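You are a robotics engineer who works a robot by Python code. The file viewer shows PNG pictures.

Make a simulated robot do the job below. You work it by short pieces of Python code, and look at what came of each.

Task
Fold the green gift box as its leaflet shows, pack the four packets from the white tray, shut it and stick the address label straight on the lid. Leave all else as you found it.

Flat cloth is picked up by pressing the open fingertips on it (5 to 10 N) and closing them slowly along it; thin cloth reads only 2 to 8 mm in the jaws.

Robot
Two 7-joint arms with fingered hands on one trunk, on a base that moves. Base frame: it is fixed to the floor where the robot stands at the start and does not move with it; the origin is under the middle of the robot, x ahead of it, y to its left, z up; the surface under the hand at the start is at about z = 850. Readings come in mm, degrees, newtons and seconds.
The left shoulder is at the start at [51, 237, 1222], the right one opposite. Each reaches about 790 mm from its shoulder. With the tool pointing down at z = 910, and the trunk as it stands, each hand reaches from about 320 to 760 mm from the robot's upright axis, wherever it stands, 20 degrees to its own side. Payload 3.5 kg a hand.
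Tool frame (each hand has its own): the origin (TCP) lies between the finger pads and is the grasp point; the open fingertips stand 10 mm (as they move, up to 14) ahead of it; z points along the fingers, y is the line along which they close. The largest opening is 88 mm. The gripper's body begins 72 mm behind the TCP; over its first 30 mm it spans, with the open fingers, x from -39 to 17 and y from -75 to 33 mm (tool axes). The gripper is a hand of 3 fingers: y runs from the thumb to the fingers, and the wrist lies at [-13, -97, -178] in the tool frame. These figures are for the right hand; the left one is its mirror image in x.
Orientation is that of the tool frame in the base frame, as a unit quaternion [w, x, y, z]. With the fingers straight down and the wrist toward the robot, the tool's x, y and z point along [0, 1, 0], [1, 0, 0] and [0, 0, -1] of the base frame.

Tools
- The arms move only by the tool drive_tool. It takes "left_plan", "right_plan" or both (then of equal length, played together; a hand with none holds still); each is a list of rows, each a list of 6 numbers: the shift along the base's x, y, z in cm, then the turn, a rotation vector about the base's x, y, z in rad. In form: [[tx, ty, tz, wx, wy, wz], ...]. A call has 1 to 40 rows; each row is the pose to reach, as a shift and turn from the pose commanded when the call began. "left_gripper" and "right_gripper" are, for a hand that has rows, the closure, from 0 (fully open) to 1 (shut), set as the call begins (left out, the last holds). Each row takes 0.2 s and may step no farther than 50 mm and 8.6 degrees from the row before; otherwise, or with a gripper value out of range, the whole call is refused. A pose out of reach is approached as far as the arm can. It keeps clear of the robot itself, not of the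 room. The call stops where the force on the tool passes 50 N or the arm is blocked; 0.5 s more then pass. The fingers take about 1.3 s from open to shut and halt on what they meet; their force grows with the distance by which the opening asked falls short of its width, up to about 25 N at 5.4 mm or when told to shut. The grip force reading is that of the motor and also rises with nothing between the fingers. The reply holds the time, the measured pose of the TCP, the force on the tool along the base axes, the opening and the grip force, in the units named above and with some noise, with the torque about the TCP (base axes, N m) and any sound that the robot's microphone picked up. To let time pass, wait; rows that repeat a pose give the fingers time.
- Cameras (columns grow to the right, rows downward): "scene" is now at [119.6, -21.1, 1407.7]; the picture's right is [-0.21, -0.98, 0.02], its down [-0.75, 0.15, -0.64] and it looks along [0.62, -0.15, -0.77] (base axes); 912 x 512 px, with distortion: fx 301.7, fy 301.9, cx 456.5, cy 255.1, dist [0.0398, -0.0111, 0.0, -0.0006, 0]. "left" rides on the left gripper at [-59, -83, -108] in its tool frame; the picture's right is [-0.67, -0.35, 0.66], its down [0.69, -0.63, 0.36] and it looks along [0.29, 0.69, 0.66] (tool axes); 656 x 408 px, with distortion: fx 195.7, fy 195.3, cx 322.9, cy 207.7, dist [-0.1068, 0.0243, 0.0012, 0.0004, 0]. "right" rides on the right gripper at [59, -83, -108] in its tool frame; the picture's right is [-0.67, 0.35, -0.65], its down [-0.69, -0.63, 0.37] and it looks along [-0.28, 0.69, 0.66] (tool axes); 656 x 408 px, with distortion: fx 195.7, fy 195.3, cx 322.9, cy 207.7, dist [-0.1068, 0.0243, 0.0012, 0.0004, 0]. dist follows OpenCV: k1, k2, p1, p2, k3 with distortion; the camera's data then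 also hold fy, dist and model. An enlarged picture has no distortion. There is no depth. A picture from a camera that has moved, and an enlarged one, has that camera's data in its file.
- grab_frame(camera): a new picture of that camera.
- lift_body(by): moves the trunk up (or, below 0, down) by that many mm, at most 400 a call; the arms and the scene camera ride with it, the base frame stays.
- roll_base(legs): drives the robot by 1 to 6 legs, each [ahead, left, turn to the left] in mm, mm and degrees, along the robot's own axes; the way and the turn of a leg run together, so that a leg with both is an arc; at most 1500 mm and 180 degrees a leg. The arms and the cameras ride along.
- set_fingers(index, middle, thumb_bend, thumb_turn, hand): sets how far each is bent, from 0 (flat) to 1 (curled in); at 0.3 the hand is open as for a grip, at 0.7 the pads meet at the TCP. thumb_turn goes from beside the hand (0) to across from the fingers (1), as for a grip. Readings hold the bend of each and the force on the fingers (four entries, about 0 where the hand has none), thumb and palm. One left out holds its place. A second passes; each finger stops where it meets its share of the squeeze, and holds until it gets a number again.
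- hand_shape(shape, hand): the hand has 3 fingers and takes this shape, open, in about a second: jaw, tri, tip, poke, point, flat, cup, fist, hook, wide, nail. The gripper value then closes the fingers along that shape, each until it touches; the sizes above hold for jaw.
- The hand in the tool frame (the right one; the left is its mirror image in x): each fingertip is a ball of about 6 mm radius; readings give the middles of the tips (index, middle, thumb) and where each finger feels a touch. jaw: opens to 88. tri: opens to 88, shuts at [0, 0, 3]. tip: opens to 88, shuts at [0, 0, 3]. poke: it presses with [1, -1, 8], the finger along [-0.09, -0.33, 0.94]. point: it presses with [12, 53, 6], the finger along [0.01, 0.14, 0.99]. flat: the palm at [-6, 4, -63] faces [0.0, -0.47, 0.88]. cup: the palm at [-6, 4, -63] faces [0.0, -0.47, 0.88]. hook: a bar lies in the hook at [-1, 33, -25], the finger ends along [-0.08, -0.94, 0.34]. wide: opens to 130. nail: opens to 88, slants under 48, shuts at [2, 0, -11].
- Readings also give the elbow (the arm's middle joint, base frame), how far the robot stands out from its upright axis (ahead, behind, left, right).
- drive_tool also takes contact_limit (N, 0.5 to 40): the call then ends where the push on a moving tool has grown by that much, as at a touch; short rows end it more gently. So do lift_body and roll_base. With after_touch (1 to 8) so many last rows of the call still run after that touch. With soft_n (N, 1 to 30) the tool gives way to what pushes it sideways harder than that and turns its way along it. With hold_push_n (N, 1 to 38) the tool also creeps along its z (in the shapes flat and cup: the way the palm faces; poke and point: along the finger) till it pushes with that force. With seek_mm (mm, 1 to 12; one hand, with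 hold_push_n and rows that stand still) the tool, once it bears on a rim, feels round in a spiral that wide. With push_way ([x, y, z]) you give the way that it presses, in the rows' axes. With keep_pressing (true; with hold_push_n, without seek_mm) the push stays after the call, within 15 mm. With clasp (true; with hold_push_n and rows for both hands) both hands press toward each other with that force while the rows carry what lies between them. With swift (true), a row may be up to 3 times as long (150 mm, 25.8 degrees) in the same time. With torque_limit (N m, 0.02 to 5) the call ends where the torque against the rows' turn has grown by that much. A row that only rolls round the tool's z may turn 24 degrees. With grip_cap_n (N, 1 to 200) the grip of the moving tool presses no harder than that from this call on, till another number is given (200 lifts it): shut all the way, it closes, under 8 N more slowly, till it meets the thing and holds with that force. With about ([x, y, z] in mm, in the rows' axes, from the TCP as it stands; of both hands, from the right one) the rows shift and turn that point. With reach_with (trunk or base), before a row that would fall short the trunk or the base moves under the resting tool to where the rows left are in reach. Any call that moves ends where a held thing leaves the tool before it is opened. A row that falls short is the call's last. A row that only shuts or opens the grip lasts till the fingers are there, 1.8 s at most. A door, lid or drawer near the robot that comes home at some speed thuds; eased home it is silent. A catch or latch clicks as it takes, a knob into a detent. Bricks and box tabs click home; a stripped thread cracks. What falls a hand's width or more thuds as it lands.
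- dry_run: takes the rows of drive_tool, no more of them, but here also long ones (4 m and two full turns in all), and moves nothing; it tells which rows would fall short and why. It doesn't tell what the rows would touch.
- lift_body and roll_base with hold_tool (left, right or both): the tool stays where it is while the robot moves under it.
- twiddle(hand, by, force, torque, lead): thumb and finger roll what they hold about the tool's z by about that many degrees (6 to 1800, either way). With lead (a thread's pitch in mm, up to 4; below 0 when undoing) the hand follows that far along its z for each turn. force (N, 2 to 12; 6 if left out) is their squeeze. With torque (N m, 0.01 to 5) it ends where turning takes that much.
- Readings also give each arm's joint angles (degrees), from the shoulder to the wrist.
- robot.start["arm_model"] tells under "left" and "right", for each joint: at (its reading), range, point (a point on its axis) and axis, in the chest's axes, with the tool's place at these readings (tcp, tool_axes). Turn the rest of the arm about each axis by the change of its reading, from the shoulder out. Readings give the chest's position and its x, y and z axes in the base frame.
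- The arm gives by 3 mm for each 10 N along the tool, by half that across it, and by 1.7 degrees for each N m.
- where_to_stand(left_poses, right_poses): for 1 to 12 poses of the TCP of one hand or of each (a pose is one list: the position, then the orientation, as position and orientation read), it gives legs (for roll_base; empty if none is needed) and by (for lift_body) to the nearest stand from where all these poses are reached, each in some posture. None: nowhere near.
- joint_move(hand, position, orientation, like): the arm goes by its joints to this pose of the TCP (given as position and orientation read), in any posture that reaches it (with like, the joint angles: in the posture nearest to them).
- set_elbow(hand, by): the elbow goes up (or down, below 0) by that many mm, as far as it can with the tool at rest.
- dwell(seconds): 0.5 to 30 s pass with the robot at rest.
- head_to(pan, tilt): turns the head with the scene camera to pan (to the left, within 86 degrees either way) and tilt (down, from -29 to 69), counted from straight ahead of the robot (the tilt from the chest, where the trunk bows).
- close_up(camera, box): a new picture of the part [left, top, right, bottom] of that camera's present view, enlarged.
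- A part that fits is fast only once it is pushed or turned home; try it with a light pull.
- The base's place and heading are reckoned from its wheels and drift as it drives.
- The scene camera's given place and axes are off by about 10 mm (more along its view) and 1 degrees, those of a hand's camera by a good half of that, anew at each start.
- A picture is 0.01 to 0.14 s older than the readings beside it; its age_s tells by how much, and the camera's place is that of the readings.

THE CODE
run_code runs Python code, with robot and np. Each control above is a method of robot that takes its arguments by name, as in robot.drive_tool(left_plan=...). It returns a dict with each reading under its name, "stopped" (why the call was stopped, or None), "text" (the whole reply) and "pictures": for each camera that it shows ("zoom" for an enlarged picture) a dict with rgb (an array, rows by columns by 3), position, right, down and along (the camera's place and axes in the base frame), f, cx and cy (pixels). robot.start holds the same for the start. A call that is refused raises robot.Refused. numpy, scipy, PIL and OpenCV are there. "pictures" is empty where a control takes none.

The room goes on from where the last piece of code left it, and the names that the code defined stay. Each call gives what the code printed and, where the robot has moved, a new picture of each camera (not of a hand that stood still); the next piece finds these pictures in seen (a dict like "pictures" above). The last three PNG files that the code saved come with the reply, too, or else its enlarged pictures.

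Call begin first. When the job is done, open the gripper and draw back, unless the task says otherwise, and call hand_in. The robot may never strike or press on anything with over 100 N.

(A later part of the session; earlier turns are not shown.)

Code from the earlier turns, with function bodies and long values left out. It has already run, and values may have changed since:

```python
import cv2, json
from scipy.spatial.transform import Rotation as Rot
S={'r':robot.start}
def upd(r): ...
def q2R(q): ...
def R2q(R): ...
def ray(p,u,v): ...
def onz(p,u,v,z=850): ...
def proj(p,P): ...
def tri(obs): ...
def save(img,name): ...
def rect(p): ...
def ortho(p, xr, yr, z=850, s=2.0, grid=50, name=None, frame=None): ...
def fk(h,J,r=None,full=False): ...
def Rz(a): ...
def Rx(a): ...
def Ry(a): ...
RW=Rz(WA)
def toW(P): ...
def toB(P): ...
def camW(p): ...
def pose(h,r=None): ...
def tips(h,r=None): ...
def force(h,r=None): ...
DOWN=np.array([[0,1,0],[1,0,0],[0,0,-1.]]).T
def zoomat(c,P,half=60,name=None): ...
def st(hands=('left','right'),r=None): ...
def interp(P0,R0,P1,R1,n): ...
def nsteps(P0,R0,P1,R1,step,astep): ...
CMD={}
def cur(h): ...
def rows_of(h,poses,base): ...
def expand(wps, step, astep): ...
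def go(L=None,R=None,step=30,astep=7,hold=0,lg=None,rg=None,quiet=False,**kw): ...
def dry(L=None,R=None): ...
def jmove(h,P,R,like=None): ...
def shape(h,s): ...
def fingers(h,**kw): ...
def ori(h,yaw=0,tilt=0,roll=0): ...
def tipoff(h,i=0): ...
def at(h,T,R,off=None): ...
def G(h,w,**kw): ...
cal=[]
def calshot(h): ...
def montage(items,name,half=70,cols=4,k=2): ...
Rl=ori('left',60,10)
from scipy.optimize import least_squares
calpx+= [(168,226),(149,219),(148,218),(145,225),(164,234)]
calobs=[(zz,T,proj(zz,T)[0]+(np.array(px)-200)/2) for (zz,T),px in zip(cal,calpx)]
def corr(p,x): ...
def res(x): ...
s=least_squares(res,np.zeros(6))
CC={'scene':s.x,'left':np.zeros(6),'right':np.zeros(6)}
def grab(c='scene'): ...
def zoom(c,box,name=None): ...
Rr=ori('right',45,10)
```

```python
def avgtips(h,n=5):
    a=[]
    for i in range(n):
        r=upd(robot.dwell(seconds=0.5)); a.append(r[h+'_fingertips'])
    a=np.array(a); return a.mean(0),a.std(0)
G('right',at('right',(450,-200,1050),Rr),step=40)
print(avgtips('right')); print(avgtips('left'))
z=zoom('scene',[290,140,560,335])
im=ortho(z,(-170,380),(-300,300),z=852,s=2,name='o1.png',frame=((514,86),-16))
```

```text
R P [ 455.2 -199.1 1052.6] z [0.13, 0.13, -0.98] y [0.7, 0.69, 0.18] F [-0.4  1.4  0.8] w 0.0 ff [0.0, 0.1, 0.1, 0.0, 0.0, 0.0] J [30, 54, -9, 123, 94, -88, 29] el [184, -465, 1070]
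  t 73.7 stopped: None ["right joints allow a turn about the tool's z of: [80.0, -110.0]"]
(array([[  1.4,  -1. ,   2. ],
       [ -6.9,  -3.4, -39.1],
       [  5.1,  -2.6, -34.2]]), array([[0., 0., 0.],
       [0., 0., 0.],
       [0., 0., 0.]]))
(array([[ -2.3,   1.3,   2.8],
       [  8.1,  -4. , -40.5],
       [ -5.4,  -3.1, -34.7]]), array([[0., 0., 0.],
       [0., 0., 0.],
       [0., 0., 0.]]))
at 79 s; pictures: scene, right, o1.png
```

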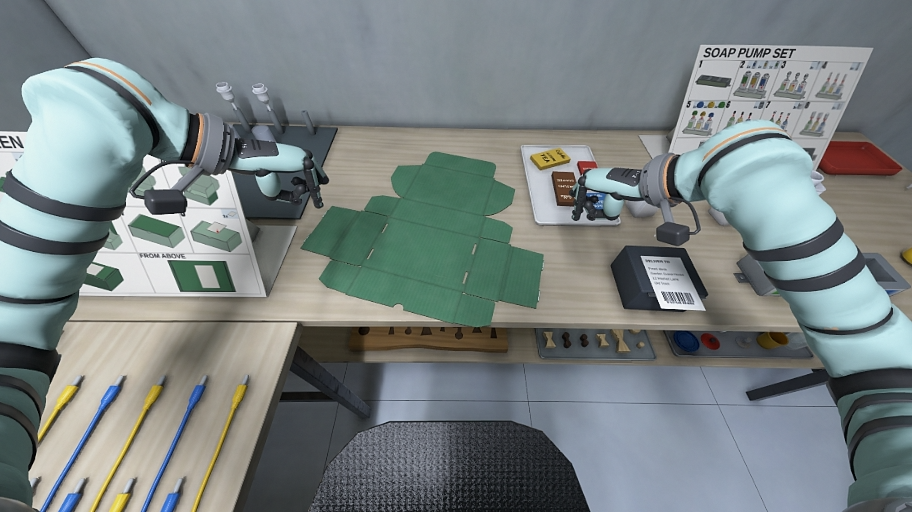

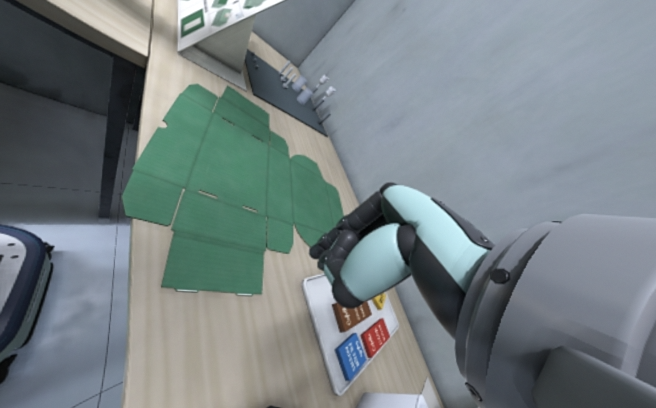

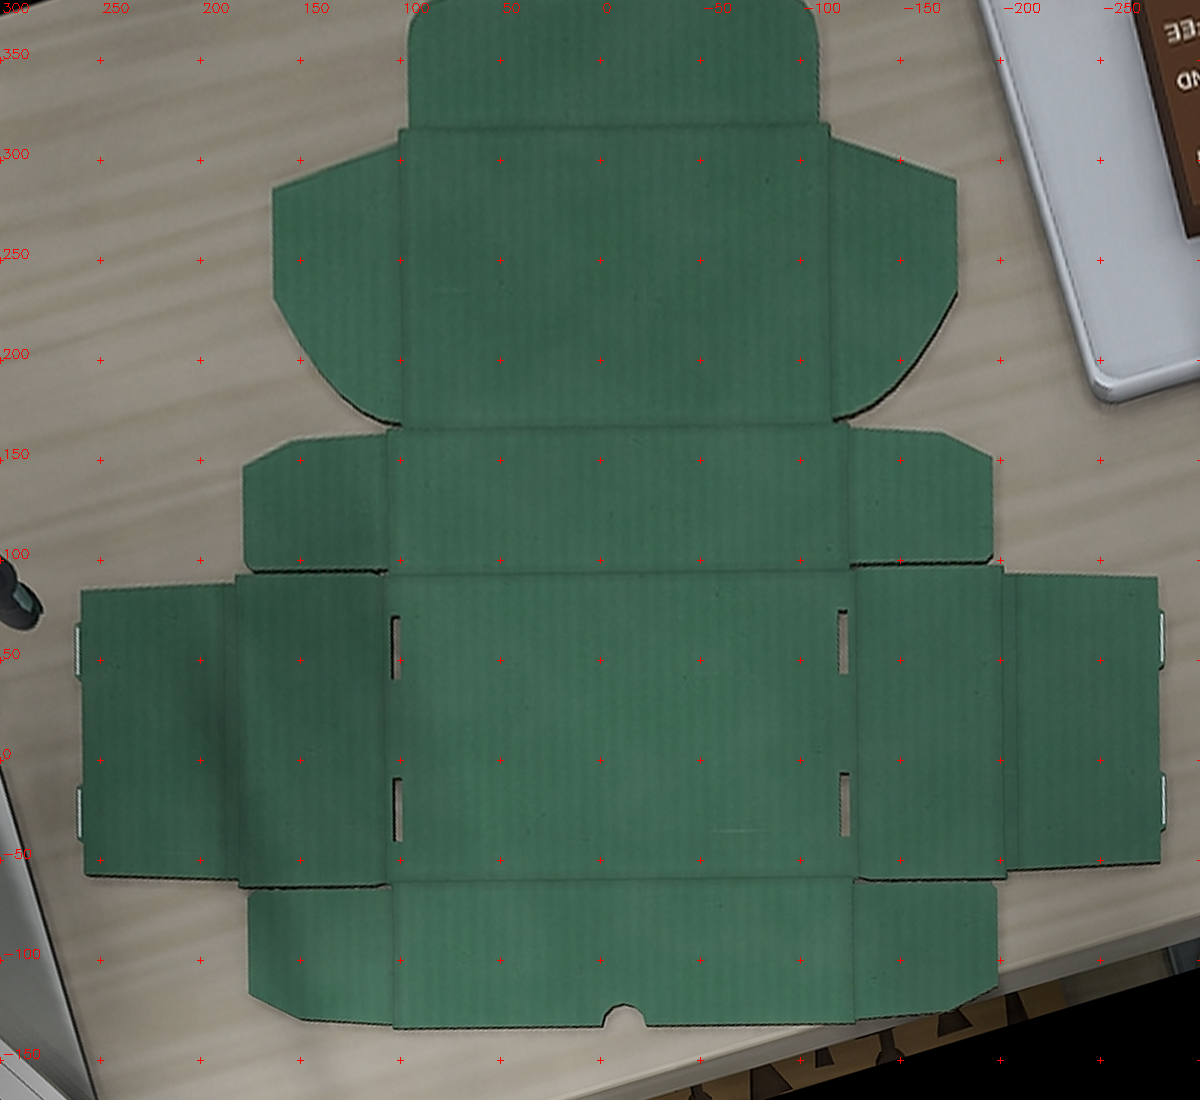

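```python
TZ=850.; TH=2.0
FX,FY,WH,WY=77.5,118.,72.5,115.5
def T4(R=np.eye(3),t=(0,0,0)):
    M=np.eye(4); M[:3,:3]=R; M[:3,3]=t; return M
def hinge(pt,ax,a):
    R=Rot.from_rotvec(np.array(ax,float)*np.radians(a)).as_matrix(); pt=np.array([pt[0],pt[1],0.]); return T4(R,pt-R@pt)
XB=FX+72; XL=XB+150.5
PAN={}  # name:(parent, hinge pt, axis, outline)
PAN['floor']=(None,None,None,[(-FX,-FY),(FX,-FY),(FX,FY),(-FX,FY)])
PAN['F']=('floor',(-FX,0),(0,1,0),[(-FX,-WY),(-FX,WY),(-FX-WH,WY),(-FX-WH,11),(-FX-WH+10,0),(-FX-WH,-11),(-FX-WH,-WY)])
PAN['B']=('floor',(FX,0),(0,-1,0),[(FX,-WY),(XB,-WY),(XB,WY),(FX,WY)])
PAN['lid']=('B',(XB,0),(0,-1,0),[(XB,-107.5),(XL,-107.5),(XL,107.5),(XB,107.5)])
PAN['tuck']=('lid',(XL,0),(0,-1,0),[(XL,-102.5),(XL+45,-102.5),(XL+59,-96),(XL+65,-82),(XL+65,82),(XL+59,96),(XL+45,102.5),(XL,102.5)])
for n,s in (('L',1),('R',-1)):
    m=lambda o:[(x,s*y) for x,y in o]
    PAN['eF'+n]=('F',(0,s*WY),(s,0,0),m([(-FX-3,WY),(-FX-3,183),(-FX-7,187),(-FX-54,187),(-FX-67,162),(-FX-70,WY)]))
    PAN['eB'+n]=('B',(0,s*WY),(s,0,0),m([(FX+3,WY),(FX+3,183),(FX+7,187),(FX+54,187),(FX+67,162),(FX+70,WY)]))
    PAN['o'+n]=('floor',(0,s*FY),(s,0,0),m([(-78,FY),(78,FY),(78,FY+73.5),(-78,FY+73.5)]))
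    PAN['s'+n]=('o'+n,(0,s*(FY+73.5)),(s,0,0),m([(-74,FY+73.5),(74,FY+73.5),(74,FY+80),(-74,FY+80)]))
    PAN['i'+n]=('s'+n,(0,s*(FY+80)),(s,0,0),m([(-74,FY+80),(74,FY+80),(71.5,FY+151),(-71.5,FY+151)]))
    PAN['w'+n]=('lid',(0,s*107.5),(s,0,0),m([(XB+3,107.5),(XB+10,128),(XB+30,149),(XB+67,171),(XB+122,171),(XL-6,107.5)]))
BOX=dict(x=527.9,y=71.1,yaw=-15.35,**{k:0. for k in PAN if k!='floor'})
def frames(b=None):
    b=b or BOX; Fm={'floor':T4(Rz(b['yaw']),(b['x'],b['y'],TZ+1+b.get('dz',0)))}
    for k,(par,pt,ax,o) in PAN.items():
        if par: Fm[k]=Fm[par]@hinge(pt,ax,b[k])
    return Fm
def bp(k,x,y,z=0,b=None): return (frames(b)[k]@np.array([x,y,z,1.]))[:3]
def outline(k,b=None,z=0):
    M=frames(b)[k]; return np.array([(M@np.array([x,y,z,1.]))[:3] for x,y in PAN[k][3]])
def overlay(p,name=None,b=None,keys=None,gam=0.8):
    im=(255*(p['rgb']/255.)**gam).astype(np.uint8).copy()
    for k in keys or PAN:
        o=outline(k,b); o=np.concatenate([np.linspace(o[i],o[(i+1)%len(o)],8) for i in range(len(o))])
        if ((o-p['position'])@p['along']).min()<10: continue
        cv2.polylines(im,[np.round(proj(p,o)*8).astype(np.int32)],True,(255,60,60),1,cv2.LINE_AA,3)
    if name: save(im,name)
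    return im
overlay(z,'z.png')
p=grab(); print(onz(p,330,326),onz(p,600,329))
Rr=ori('right',45,10); Rl=ori('left',45,10)
a=bp('floor',0,85); b=bp('floor',0,-85); print(a,b)
go(L=at('left',[a[0],a[1],875],Rl),R=at('right',[b[0],b[1],875],Rr))
go(L=at('left',[a[0],a[1],856.5],Rl),R=at('right',[b[0],b[1],856.5],Rr),step=4,hold=2)
print(tips('left')[0],tips('right')[0])
```

```text
[345.2 236.6 850. ] [ 347.5 -288.6  850. ]
[550.4 153.1 851. ] [505.4 -10.9 851. ]
L P [549.5 160.2 876.8] z [0.12, -0.12, -0.99] y [0.69, -0.7, 0.17] F [-0.2 -0.6  0.1] w 0.1 ff [0.0, 0.1, 0.0, 0.0, 0.0, 0.0] J [31, 26, -15, 87, 72, -74, -5] el [198, 349, 983]
R P [504.3 -10.9 875.5] z [0.13, 0.12, -0.98] y [0.7, 0.69, 0.18] F [ 1.   0.4 -0.3] w 0.0 ff [0.0, 0.0, 0.1, 0.0, 0.0, 0.0] J [34, 19, -34, 96, 51, -70, 21] el [213, -303, 973]
  t 81.8 stopped: None ["left joints allow a turn about the tool's z of: [100.0, -90.0]", "right joints allow a turn about the tool's z of: [60.0, -250.0]"]
L P [552.1 156.7 861.6] z [0.12, -0.13, -0.98] y [0.69, -0.7, 0.17] F [-0.9 -1.9  2.5] w 0.1 ff [3.3, 0.0, 0.0, 0.0, 0.0, 0.1] J [31, 24, -16, 84, 71, -71, -9] el [201, 340, 980]
R P [505.  -12.9 861.2] z [0.13, 0.13, -0.98] y [0.7, 0.69, 0.18] F [-1.2  2.3  9.4] w 0.0 ff [9.0, 0.0, 0.1, 0.0, 0.0, 0.0] J [33, 19, -34, 93, 50, -66, 19] el [211, -303, 971]
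  t 83.6 stopped: None ["left joints allow a turn about the tool's z of: [90.0, -90.0]", "right joints allow a turn about the tool's z of: [50.0, -130.0]"]
[551.1 154.5 858.4] [503.3 -10.5 859. ]
at 84 s; pictures: scene, right, left, z.png
```

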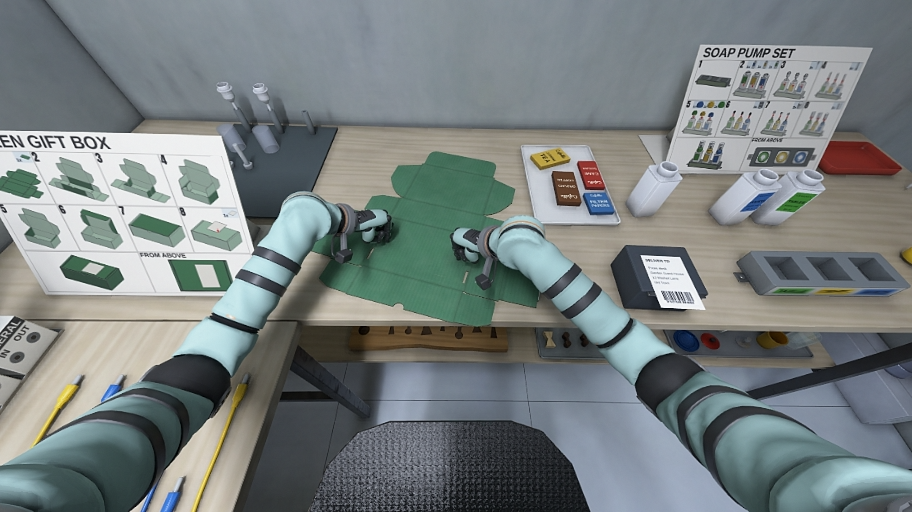

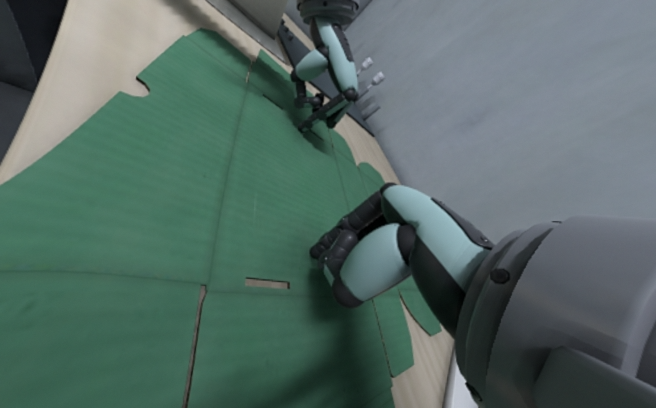

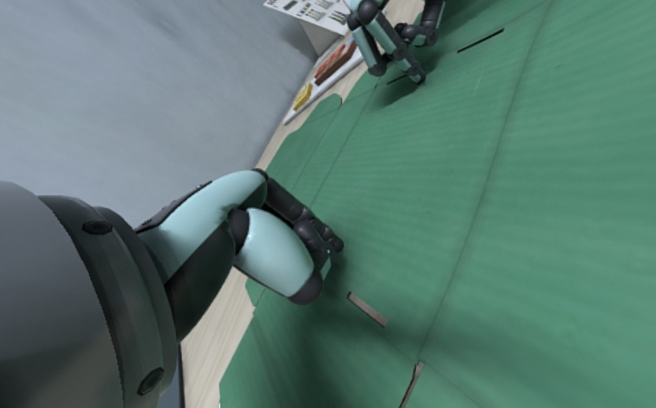

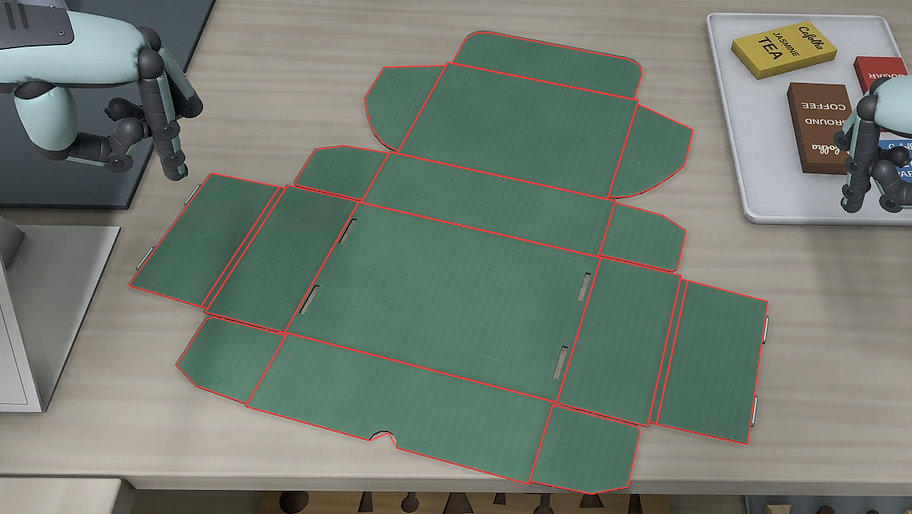

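```python
def rel(h,d,R=None):
    P,R0=cur(h); return (P+np.array(d,float), R0 if R is None else R)
go(L=rel('left',(0,0,-0.8)),R=rel('right',(0,0,0.8)),hold=1)
def drag(c0,c1,da,n=10,**kw):
    L=[];Rr_=[]
    for k in range(1,n+1):
        f=k/n; c=np.array(c0)+(np.array(c1)-np.array(c0))*f
        for h,lst in (('left',L),('right',Rr_)):
            P,R=cur(h); off=R@tipoff(h); T=P+off
            T2=Rz(da*f)@(T-np.r_[c0,0])+np.r_[c,0]
            lst.append((T2-off,R))
    return go(L=L,R=Rr_,hold=1,**kw)
drag((527.9,71.1),(440,20),15.35,n=14)
print(tips('left')[0],tips('right')[0])
BOX.update(x=440,y=20,yaw=0)
z=zoom('scene',[290,170,590,375]); overlay(z,'z.png');
```

```text
L P [552.5 156.5 861.6] z [0.12, -0.13, -0.98] y [0.69, -0.7, 0.18] F [-0.4 -1.5  3.5] w 0.1 ff [3.0, 0.0, 0.1, 0.1, 0.0, 0.1] J [31, 24, -16, 84, 71, -71, -9] el [201, 340, 980]
R P [505.2 -12.9 861.3] z [0.13, 0.13, -0.98] y [0.7, 0.69, 0.18] F [-0.8  1.3  5.5] w 0.0 ff [5.5, 0.0, 0.1, 0.0, 0.0, 0.1] J [33, 19, -34, 93, 50, -67, 19] el [211, -303, 971]
  t 84.1 stopped: None ["left joints allow a turn about the tool's z of: [90.0, -90.0]", "right joints allow a turn about the tool's z of: [50.0, -130.0]"]
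L P [441.3 110.7 861.5] z [0.12, -0.13, -0.98] y [0.69, -0.7, 0.17] F [0.2 0.5 1.2] w 0.1 ff [1.9, 0.1, 0.0, 0.0, 0.1, 0.0] J [15, 23, -20, 111, 60, -77, 7] el [116, 341, 943]
R P [440.7 -66.8 861.4] z [0.13, 0.13, -0.98] y [0.7, 0.69, 0.18] F [1.3 0.1 4.4] w 0.0 ff [3.3, 0.1, 0.0, 0.0, 0.0, 0.0] J [21, 28, -33, 111, 51, -70, 22] el [154, -358, 959]
  t 87.6 stopped: None ["left joints allow a turn about the tool's z of: [250.0, -60.0]", "right joints allow a turn about the tool's z of: [60.0, -260.0]"]
[439.1 110.  859. ] [440.4 -64.8 859.4]
at 88 s; pictures: scene, right, left, z.png
```

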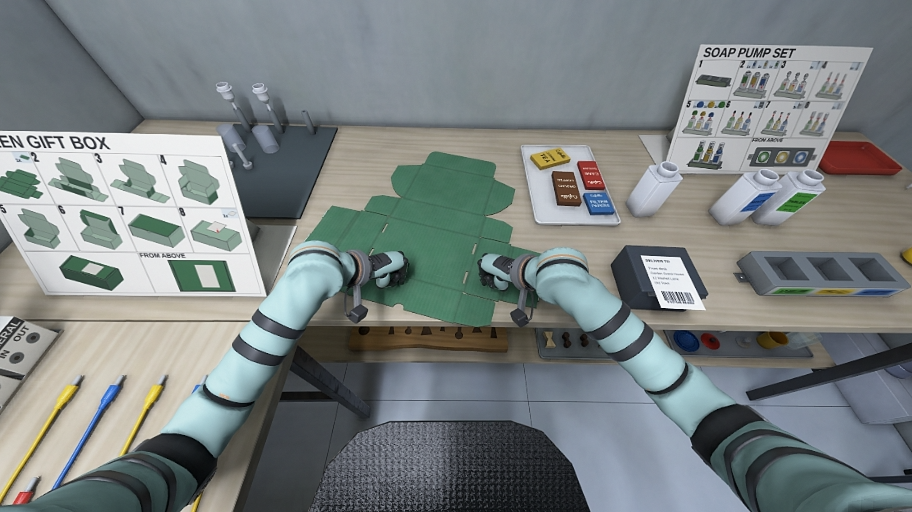

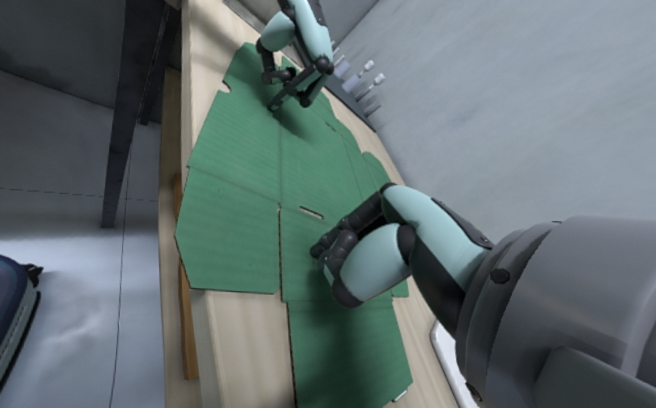

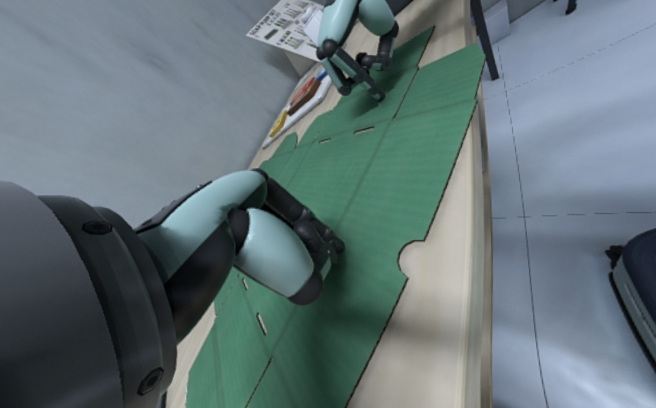

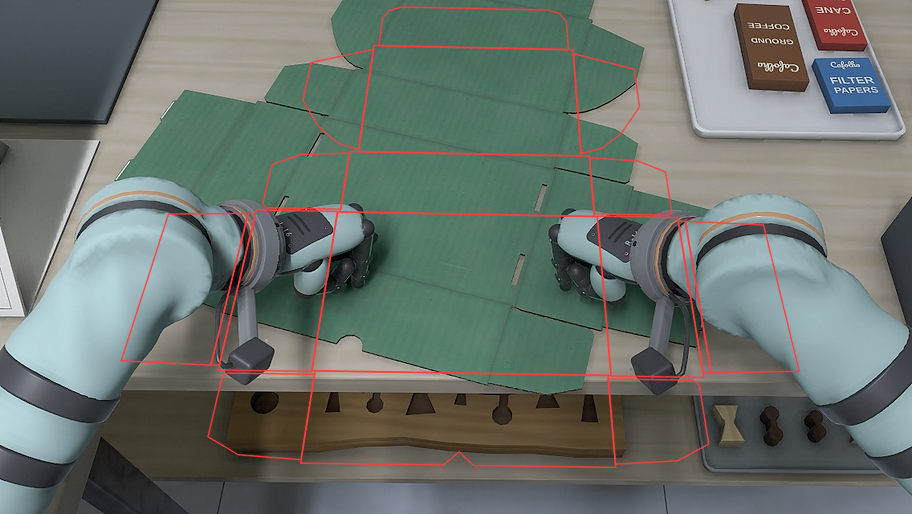

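```python
BOX.update(x=527.9,y=71.1,yaw=-15.35)
go(L=rel('left',(0,0,40)),R=rel('right',(0,0,40)),quiet=True)
shape('left','point'); shape('right','point'); upd(robot.dwell(seconds=1)); CMD.clear()
print(tipoff('left'),tipoff('right'))
def fix(h,P,R,tol=0.7,n=2):
    # closed-loop settle in free air
    for i in range(n):
        CMD.pop(h,None)
        Pm,Rm=pose(h)
        if np.linalg.norm(Pm-P)<tol and np.degrees(Rot.from_matrix(R@Rm.T).magnitude())<0.5: break
        G(h,(P,R),hold=2,quiet=True)
    CMD.pop(h,None)
Rr=ori('right',45,15); Rl=ori('left',45,15)
a=bp('floor',0,85); b=bp('floor',0,-85)
tl=at('left',[a[0],a[1],875],Rl); tr=at('right',[b[0],b[1],875],Rr)
go(L=tl,R=tr,hold=2); print(tips('left'),tips('right'))
CMD.clear()
go(L=at('left',[a[0],a[1],856],Rl),R=at('right',[b[0],b[1],856],Rr),step=4,hold=2)
print(tips('left')[0],tips('right')[0])
drag((527.9,71.1),(515,64),2.2,n=4)
print(tips('left')[0],tips('right')[0])
z=zoom('scene',[290,170,590,375]); overlay(z,'z.png');
```

```text
left point [[-11.6, 51.0, 1.5], [8.4, -6.8, -42.9], [-16.0, 27.7, -22.7]] [0.28, 0.96, 0.97, 0.57]
right point [[12.0, 54.1, -0.6], [-7.8, -6.9, -43.4], [16.3, 27.3, -22.5]] [0.28, 0.96, 0.99, 0.58]
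[-10.8  48.5   2.4] [11.3 52.3  0.2]
L P [522.5 196.3 866.4] z [0.18, -0.19, -0.97] y [0.69, -0.68, 0.26] F [-0.2 -0.1  0.2] w 0.1 ff [0.0, 0.1, 0.1, 0.1, 0.0, 0.0] J [22, 28, -10, 92, 76, -69, -14] el [157, 368, 971]
R P [478.9 -53.  860.7] z [0.18, 0.18, -0.97] y [0.68, 0.68, 0.26] F [0.1 0.1 0.3] w 80.9 ff [0.0, 0.0, 0.0, 0.0, 0.0, 0.0] J [24, 26, -32, 103, 51, -61, 14] el [174, -343, 964]
  t 94.6 stopped: None ["left joints allow a turn about the tool's z of: [230.0, -80.0]", "right joints allow a turn about the tool's z of: [50.0, -260.0]"]
[[548.6 155.3 876.7]
 [515.6 215.1 911. ]
 [525.5 172.5 894.2]] [[506.7  -9.3 874. ]
 [471.4 -72.1 906.7]
 [481.8 -29.1 889.4]]
L P [525.7 191.8 845.5] z [0.19, -0.19, -0.96] y [0.68, -0.68, 0.27] F [-0.4 -0.7  0.7] w 80.3 ff [0.0, 0.0, 0.0, 0.1, 0.0, 0.1] J [22, 26, -11, 89, 75, -65, -18] el [154, 363, 962]
R P [477.  -53.9 844.5] z [0.18, 0.19, -0.97] y [0.68, 0.68, 0.26] F [-0.3 -0.1  1. ] w 0.0 ff [1.1, 0.1, 0.1, 0.0, 0.0, 0.0] J [23, 25, -32, 101, 50, -58, 12] el [165, -345, 956]
  t 96.7 stopped: None ["left joints allow a turn about the tool's z of: [220.0, -70.0]", "right joints allow a turn about the tool's z of: [50.0, -260.0]"]
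[552.1 148.7 861.2] [504.8 -10.2 857.9]
L P [508.3 186.6 844.3] z [0.19, -0.19, -0.96] y [0.68, -0.68, 0.27] F [0.4 0.  1. ] w 0.3 ff [0.2, 0.1, 0.0, 0.0, 0.0, 0.1] J [19, 26, -11, 93, 74, -66, -16] el [139, 358, 956]
R P [467.5 -61.3 843.3] z [0.18, 0.19, -0.97] y [0.68, 0.68, 0.26] F [1.1 0.2 0.6] w 0.0 ff [0.7, 0.0, 0.1, 0.0, 0.0, 0.0] J [21, 27, -32, 104, 50, -58, 12] el [155, -353, 959]
  t 98.0 stopped: None ["left joints allow a turn about the tool's z of: [230.0, -70.0]", "right joints allow a turn about the tool's z of: [50.0, -260.0]"]
[536.8 143.5 858.4] [495.  -16.  856.7]
at 98 s; pictures: scene, right, left, z.png
```

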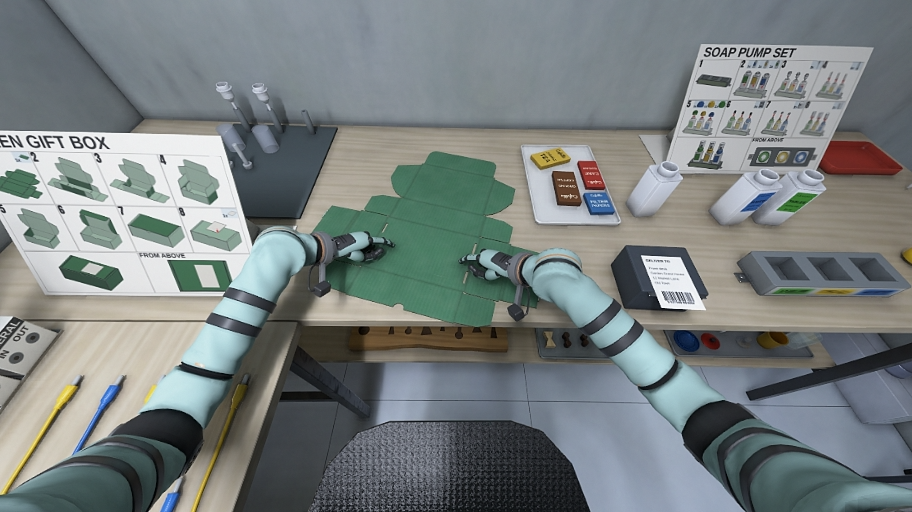

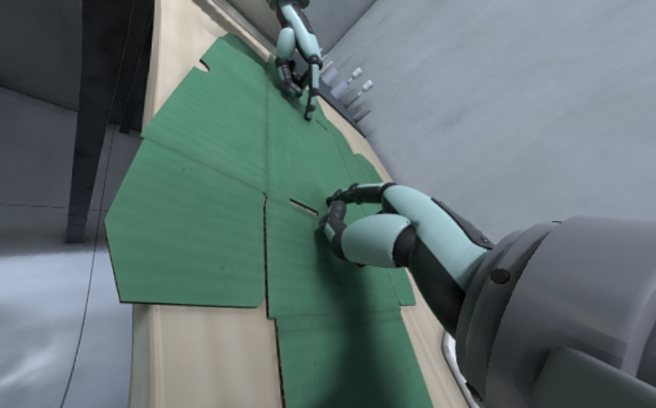

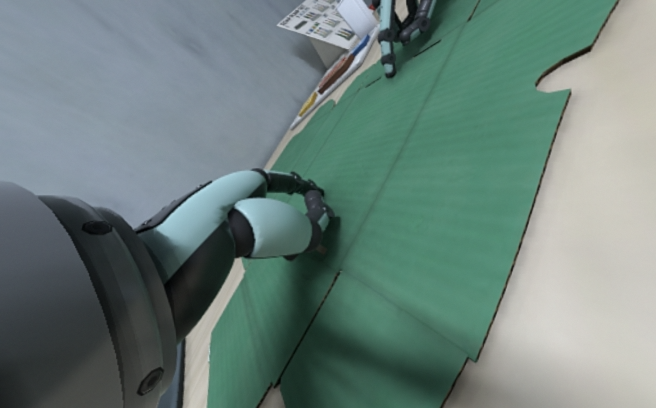

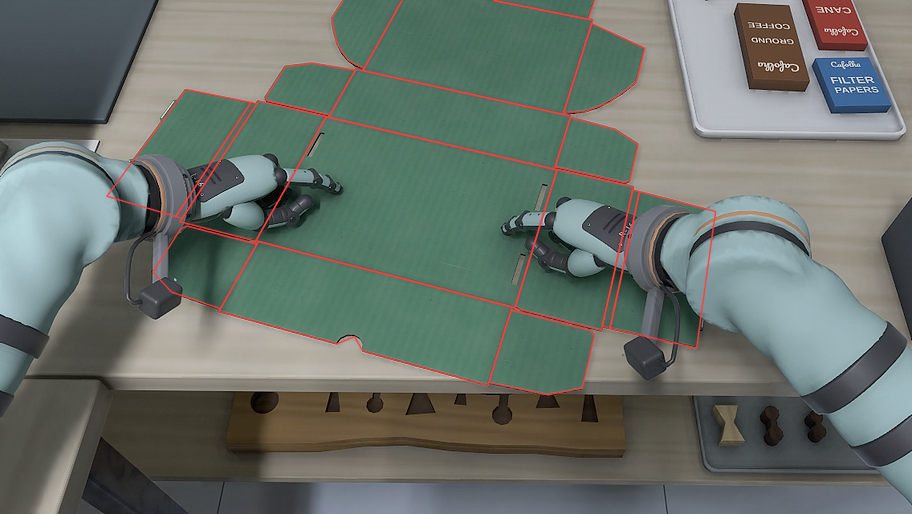

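```python
go(L=rel('left',(0,0,25)),R=rel('right',(0,0,25)),quiet=True,hold=2)
A={'left':[],'right':[]}
for i in range(10):
    d=(0,0,5 if i%2 else -5)
    r=go(L=rel('left',d),R=rel('right',d),quiet=True,hold=2)
    print(r['left_fingertips'][0],r['left_bend'],pose('left')[0]-cur('left')[0],'|',r['right_fingertips'][0],r['right_bend'],pose('right')[0]-cur('right')[0])
for i in range(4):
    r=upd(robot.dwell(seconds=1)); print(r['left_fingertips'][0],r['right_fingertips'][0])
print(r['text'])
```

```text
[-10.5, 52.5, -0.2] [0.29, 1.0, 0.99, 0.87] [ 0.3 -3.  -1.2] | [12.6, 53.2, 0.4] [0.28, 1.0, 0.99, 0.87] [-2.2  1.   0.9]
[-10.5, 52.5, -0.2] [0.29, 1.0, 0.99, 0.87] [ 0.9 -2.7 -2.2] | [12.6, 53.2, 0.4] [0.28, 1.0, 0.99, 0.87] [0.4 0.5 1.1]
[-10.5, 52.5, -0.2] [0.29, 1.0, 0.99, 0.87] [-0.1 -2.  -0.8] | [12.6, 53.2, 0.4] [0.28, 1.0, 0.99, 0.87] [1.5 1.4 1.7]
[-10.5, 52.5, -0.2] [0.29, 1.0, 0.99, 0.87] [ 0.9 -3.1  0.1] | [12.6, 53.2, 0.4] [0.28, 1.0, 0.99, 0.87] [-0.4  0.8  0.7]
[-10.5, 52.5, -0.2] [0.29, 1.0, 0.99, 0.87] [ 0.6 -2.7 -0.1] | [12.6, 53.2, 0.4] [0.28, 1.0, 0.99, 0.87] [-1.6 -0.   0.2]
[-10.5, 52.5, -0.2] [0.29, 1.0, 0.99, 0.87] [ 1.1 -3.  -1.2] | [12.6, 53.2, 0.4] [0.28, 1.0, 0.99, 0.87] [0.4 0.7 0.5]
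[-10.5, 52.5, -0.2] [0.29, 1.0, 0.99, 0.87] [ 0.6 -4.2 -1. ] | [12.6, 53.2, 0.4] [0.28, 1.0, 0.99, 0.87] [-0.   1.3 -1.1]
[-10.5, 52.5, -0.2] [0.29, 1.0, 0.99, 0.87] [ 0.9 -4.7 -2.3] | [12.6, 53.2, 0.4] [0.28, 1.0, 0.99, 0.87] [-0.2 -0.1  1.1]
[-10.5, 52.5, -0.2] [0.29, 1.0, 0.99, 0.87] [-0.6 -3.5 -0.7] | [12.6, 53.2, 0.4] [0.28, 1.0, 0.99, 0.87] [ 0.   0.8 -0.6]
[-10.5, 52.5, -0.2] [0.29, 1.0, 0.99, 0.87] [ 0.1 -3.4 -0.7] | [12.6, 53.2, 0.4] [0.28, 1.0, 0.99, 0.87] [-1.1  2.  -1.4]
[-10.5, 52.5, -0.2] [12.6, 53.2, 0.4]
[-10.5, 52.5, -0.2] [12.6, 53.2, 0.4]
[-10.5, 52.5, -0.2] [12.6, 53.2, 0.4]
[-10.5, 52.5, -0.2] [12.6, 53.2, 0.4]
time_s: 110.3
left_position: [731.6, 298.6, 870.4]
left_orientation: [0.128, 0.957, 0.259, 0.035]
left_force: [-0.3, -0.7, -0.5]
left_mean force: [-0.08, 0.06, -0.34]
left_ft_torque: [0.0, 0.0, 0.0]
left_grip_width: 80.7
left_grasp_force: 0.2
left_shape: point
left_bend: [0.29, 1.0, 0.99, 0.87]
left_finger forces: [0.0, 0.1, 0.0, 0.0, 0.0, 0.0]
left_fingertips: [[-10.5, 52.5, -0.2], [8.3, -5.9, -47.8], [-14.9, 25.5, -21.9]]
left_joint angles: [20.1, 27.8, -10.9, 96.8, 74.2, -68.8, -11.0]
left_elbow: [426.8, 571.3, 967.2]
right_position: [627.8, 72.4, 866.3]
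right_orientation: [0.064, 0.496, 0.859, 0.113]
right_force: [-0.8, 0.2, -0.8]
right_mean force: [-0.18, -0.13, -0.12]
right_ft_torque: [0.01, 0.02, -0.01]
right_grip_width: 0.0
right_grasp_force: 0.0
right_shape: point
right_bend: [0.28, 1.0, 0.99, 0.87]
right_finger forces: [0.0, 0.0, 0.0, 0.0, 0.0, 0.1]
right_fingertips: [[12.6, 53.2, 0.4], [-8.0, -6.3, -49.3], [15.0, 25.7, -22.8]]
right_joint angles: [22.4, 27.0, -30.9, 106.6, 52.0, -62.5, 15.2]
right_elbow: [255.9, -132.2, 962.5]
trunk travel left (down, up): [-292.0, 162.0]
robot x, y, heading: [192.5, 251.5, -14.4]
stands out: [549.0, 242.0, 438.0, 426.0]
chest position: [185.9, 252.9, 1217.7]
chest axes: [[0.9663, -0.2468, -0.0733], [0.2474, 0.9689, -0.0003], [0.0711, -0.0179, 0.9973]]
head pan, tilt: [-0.1, 50.0]
at 110 s; pictures: scene, right, left
```

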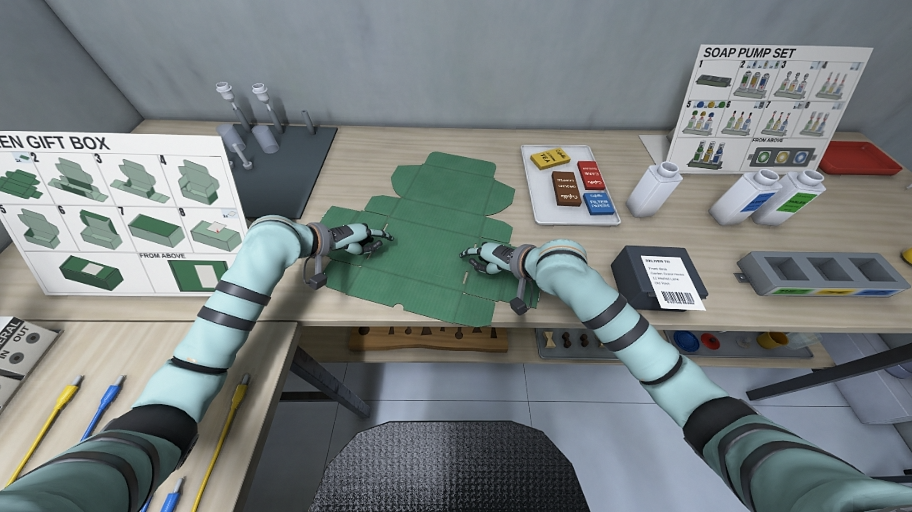

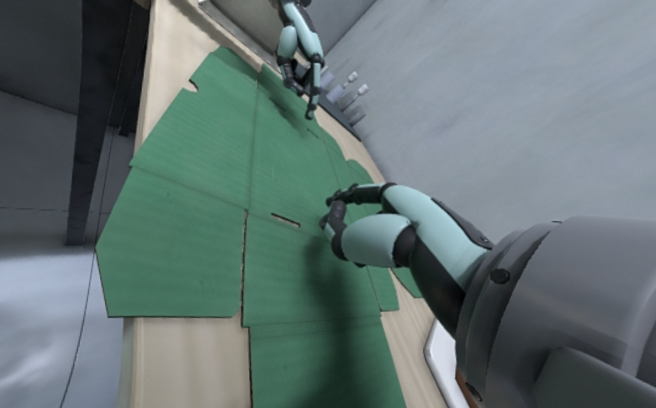

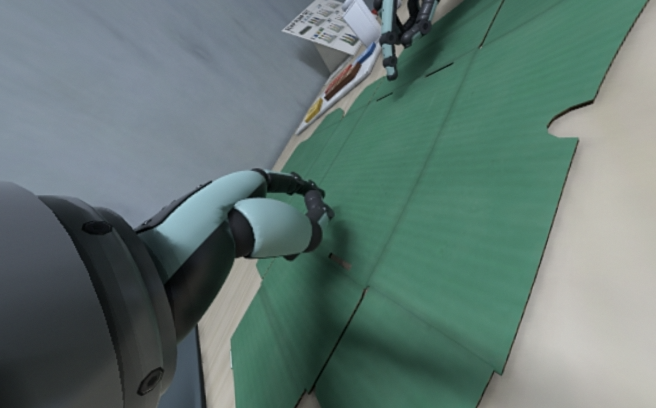

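```python
VAR={'left':0.7,'right':0.7}
NOM={'point':[12,52.2,0],'poke':[1.5,1,2.4]}
def tipoff(h,i=0):
    s=S['r'][h+'_shape']
    if i==0 and s in NOM:
        o=np.array(NOM[s],float); o[0]*= 1 if h=='right' else -1; return o
    return np.array(S['r'][h+'_fingertips'][i],float)
def tip(h):
    P,R=pose(h); return P+R@tipoff(h)
def ctip(h):
    P,R=cur(h); return P+R@tipoff(h)
def filt(h):
    Pm,Rm=pose(h)
    if h not in CMD: CMD[h]=(Pm,Rm); VAR[h]=0.9; return
    if np.linalg.norm(force(h))>2.2 or sum(S['r'][h+'_finger forces'])>1.2: return
    P,R=CMD[h]; K=VAR[h]/(VAR[h]+0.7); VAR[h]=(1-K)*VAR[h]+0.03
    CMD[h]=(P+K*(Pm-P), Rot.from_rotvec(K*Rot.from_matrix(Rm@R.T).as_rotvec()).as_matrix()@R)
def st(hands=('left','right'),r=None):
    r=r or S['r']
    if isinstance(hands,str): hands=(hands,)
    for h in hands:
        P,R=pose(h,r); mf=r.get(h+'_mean force')
        F=np.array(mf)@RW if mf is not None else force(h,r)
        print(h[0].upper(),'P',P,'tip',tip(h),'F',F,'ff',r.get(h+'_finger forces')[:3]+r.get(h+'_finger forces')[4:],'J',np.round(r[h+'_joint angles']).astype(int).tolist(),'el',np.round(toW(r[h+'_elbow'])).astype(int).tolist())
    extra=[l for l in r['text'].split('\n') if not l.startswith(('left_','right_','time_s','trunk travel','robot x','stands out','chest ','head pan','left joints allow','right joints allow'))]
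    if extra: print('  ',extra)
def go(L=None,R=None,step=30,astep=7,hold=1,lg=None,rg=None,quiet=False,**kw):
    wps={}
    for h,w in (('left',L),('right',R)):
        if w is not None:
            wps[h]=w if isinstance(w,list) else [w]
            if h not in CMD: filt(h)
    seq=expand(wps,step,astep)
    for h in seq: seq[h]+= [seq[h][-1]]*hold
    n=len(next(iter(seq.values()))); i=0
    while i<n:
        a={}; j=min(n,i+40)
        for h in seq: a[h+'_plan']=rows_of(h,seq[h][i:j],cur(h))
        if lg is not None and i==0: a['left_gripper']=lg
        if rg is not None and i==0: a['right_gripper']=rg
        r=upd(robot.drive_tool(**a,**kw))
        for h in seq:
            Pm,Rm=pose(h)
            if r['stopped'] or 'hold_push_n' in kw or 'soft_n' in kw or np.linalg.norm(Pm-seq[h][j-1][0])>12: CMD.pop(h,None)
            else: CMD[h]=seq[h][j-1]
            if j==n or h not in CMD: filt(h)
        if r['stopped']: break
        i=j
    if not quiet or r['stopped'] or 'out of reach' in r['text']: st(tuple(seq))
    return r
CMD.clear()
a=bp('floor',0,85); b=bp('floor',0,-85)
go(L=at('left',[a[0],a[1],872],Rl),R=at('right',[b[0],b[1],872],Rr),quiet=True)
go(L=at('left',[a[0],a[1],864],Rl),R=at('right',[b[0],b[1],864],Rr))
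for zz in (857,854,851):
    go(L=at('left',[a[0],a[1],zz],Rl),R=at('right',[b[0],b[1],zz],Rr),step=4,hold=2)
```

```text
L P [523.  197.3 849.9] tip [549.9 153.  863.4] F [0.5 0.  0.2] ff [0.0, 0.0, 0.0, 0.0, 0.0] J [22, 27, -10, 90, 76, -67, -18] el [151, 363, 964]
R P [478.6 -55.9 848.7] tip [505.6 -11.8 862.5] F [ 0.1 -0.4  0. ] ff [0.1, 0.0, 0.0, 0.0, 0.0] J [23, 25, -32, 102, 50, -58, 12] el [165, -344, 957]
L P [524.6 198.5 845.1] tip [551.5 154.3 858.7] F [-0.5  0.2  0.8] ff [1.2, 0.0, 0.0, 0.1, 0.1] J [22, 26, -10, 89, 76, -66, -20] el [151, 363, 966]
R P [479.1 -56.3 844.7] tip [506.3 -12.1 858. ] F [ 0.1 -0.1  0.6] ff [0.8, 0.0, 0.0, 0.1, 0.1] J [23, 25, -32, 101, 50, -58, 12] el [166, -341, 958]
L P [523.2 198.2 842.4] tip [550.2 154.  856.2] F [-0.3  0.6  3. ] ff [3.4, 0.1, 0.0, 0.0, 0.0] J [21, 26, -10, 88, 76, -66, -20] el [150, 360, 964]
R P [479.7 -55.  841.7] tip [506.9 -10.9 855.2] F [-0.6 -0.4  2.5] ff [2.9, 0.0, 0.1, 0.0, 0.0] J [23, 25, -32, 100, 50, -57, 11] el [167, -342, 960]
L P [524.  199.  841.4] tip [551.  155.  855.5] F [-1.   1.8  7.6] ff [7.3, 0.1, 0.0, 0.0, 0.1] J [22, 26, -10, 88, 77, -65, -21] el [150, 360, 964]
R P [479.2 -55.1 840.4] tip [506.2 -11.  854.5] F [-1.5 -1.7  7.8] ff [8.4, 0.0, 0.1, 0.0, 0.1] J [23, 25, -32, 100, 50, -56, 10] el [164, -344, 960]
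at 116 s; pictures: scene, right, left
```

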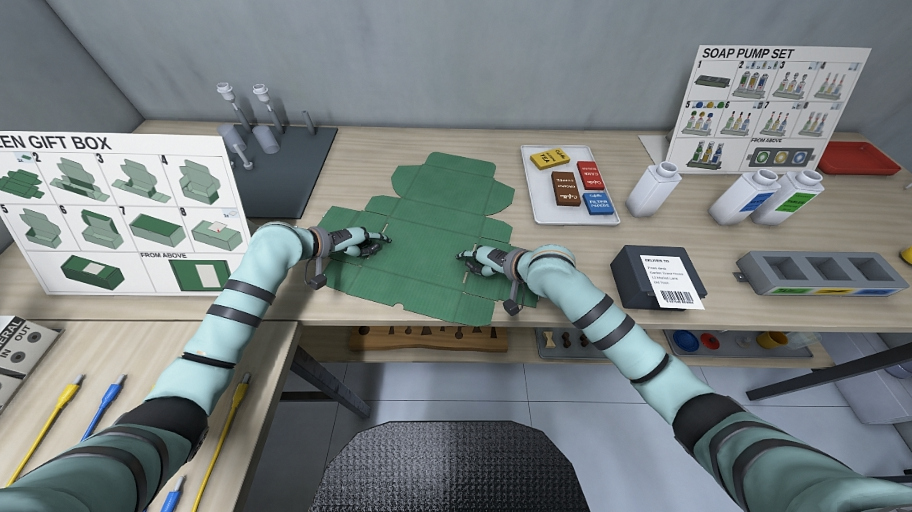

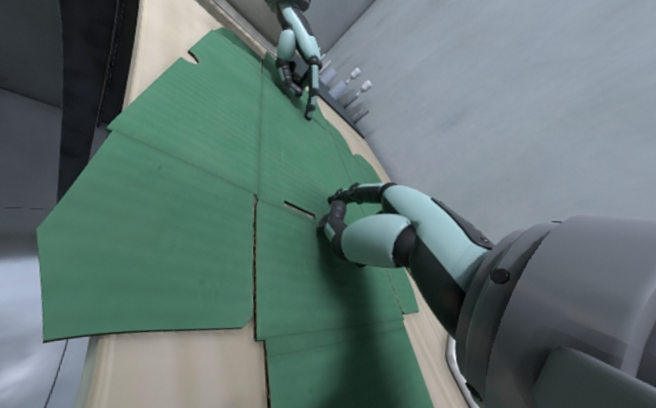

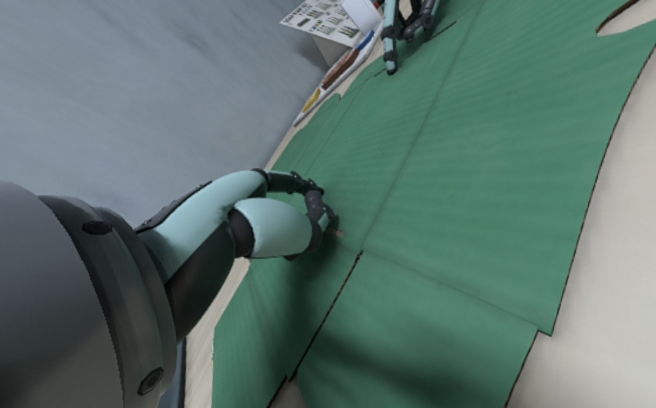

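```python
drag((527.9,71.1),(510,61),3,n=5)
BOX.update(x=510,y=61,yaw=-12.35)
z=zoom('scene',[290,170,590,375]); overlay(z,'z.png');
```

```text
L P [501.  187.  841.5] tip [528.2 143.1 855.7] F [2.9 1.7 8.9] ff [9.5, 0.1, 0.0, 0.1, 0.0] J [18, 26, -10, 94, 74, -65, -18] el [133, 359, 957]
R P [465.7 -64.5 841.6] tip [492.6 -20.3 855.5] F [1.  1.9 6.7] ff [7.3, 0.0, 0.0, 0.0, 0.0] J [21, 27, -32, 103, 50, -56, 11] el [151, -353, 957]
at 117 s; pictures: scene, right, left, z.png
```

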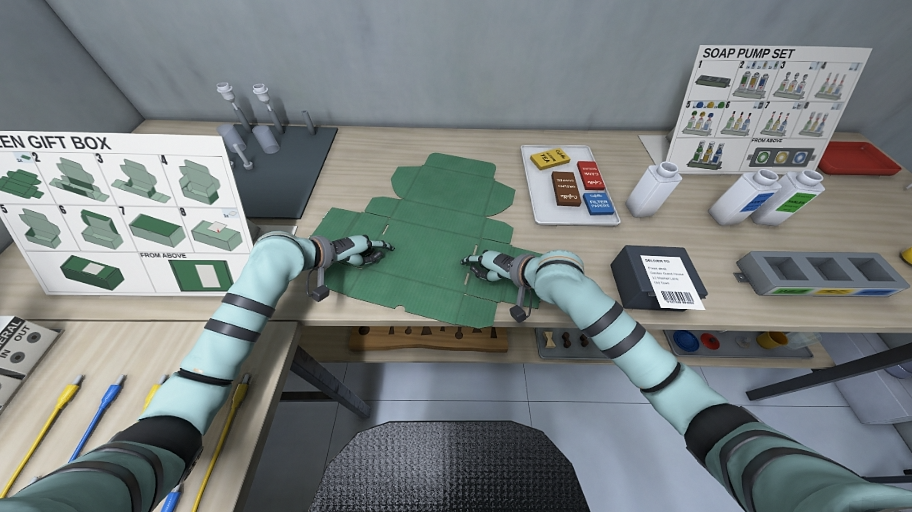

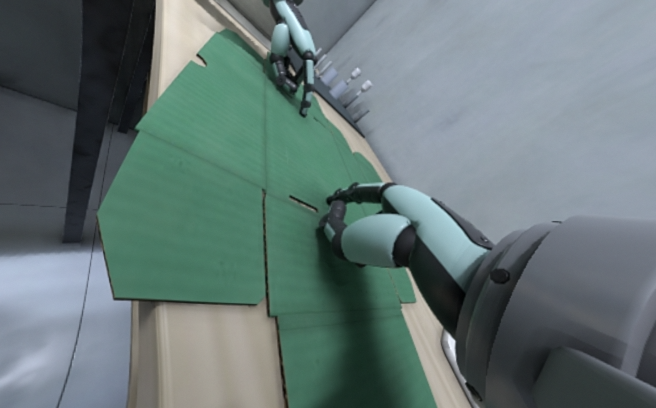

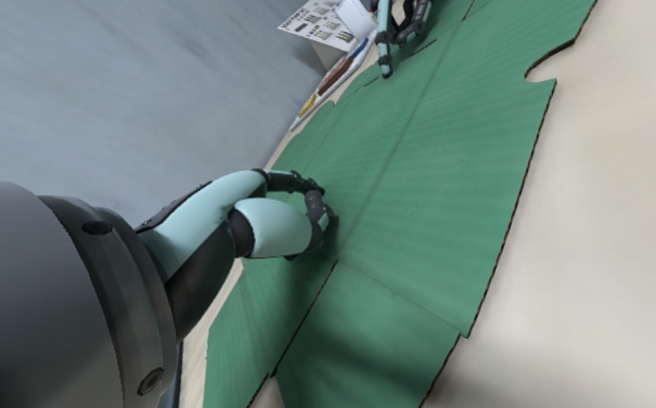

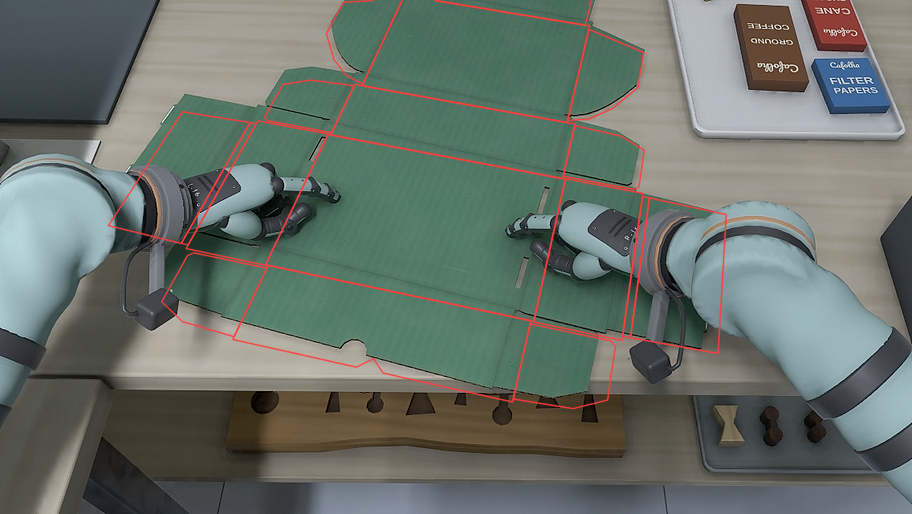

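```python
print(tips('left')[0],tips('right')[0])
drag((510,61),(492,51),3,n=8)
print(tips('left')[0],tips('right')[0])
BOX.update(x=505,y=58,yaw=-11.5)
z=zoom('scene',[290,170,590,375]); overlay(z,'z.png');
```

```text
[528.3 143.3 857.2] [493.  -20.6 855.8]
L P [481.6 180.5 842.2] tip [508.8 136.7 856.7] F [ 3.6  3.2 10.1] ff [10.3, 0.0, 0.0, 0.0, 0.1] J [14, 26, -11, 99, 72, -65, -15] el [113, 362, 950]
R P [454.1 -76.6 843.2] tip [481.2 -32.6 857.3] F [ 1.2  0.  10. ] ff [9.2, 0.1, 0.0, 0.0, 0.1] J [18, 29, -32, 106, 50, -56, 11] el [141, -367, 960]
[509.4 137.8 856.8] [481.7 -32.9 857.7]
at 119 s; pictures: scene, right, left, z.png
```

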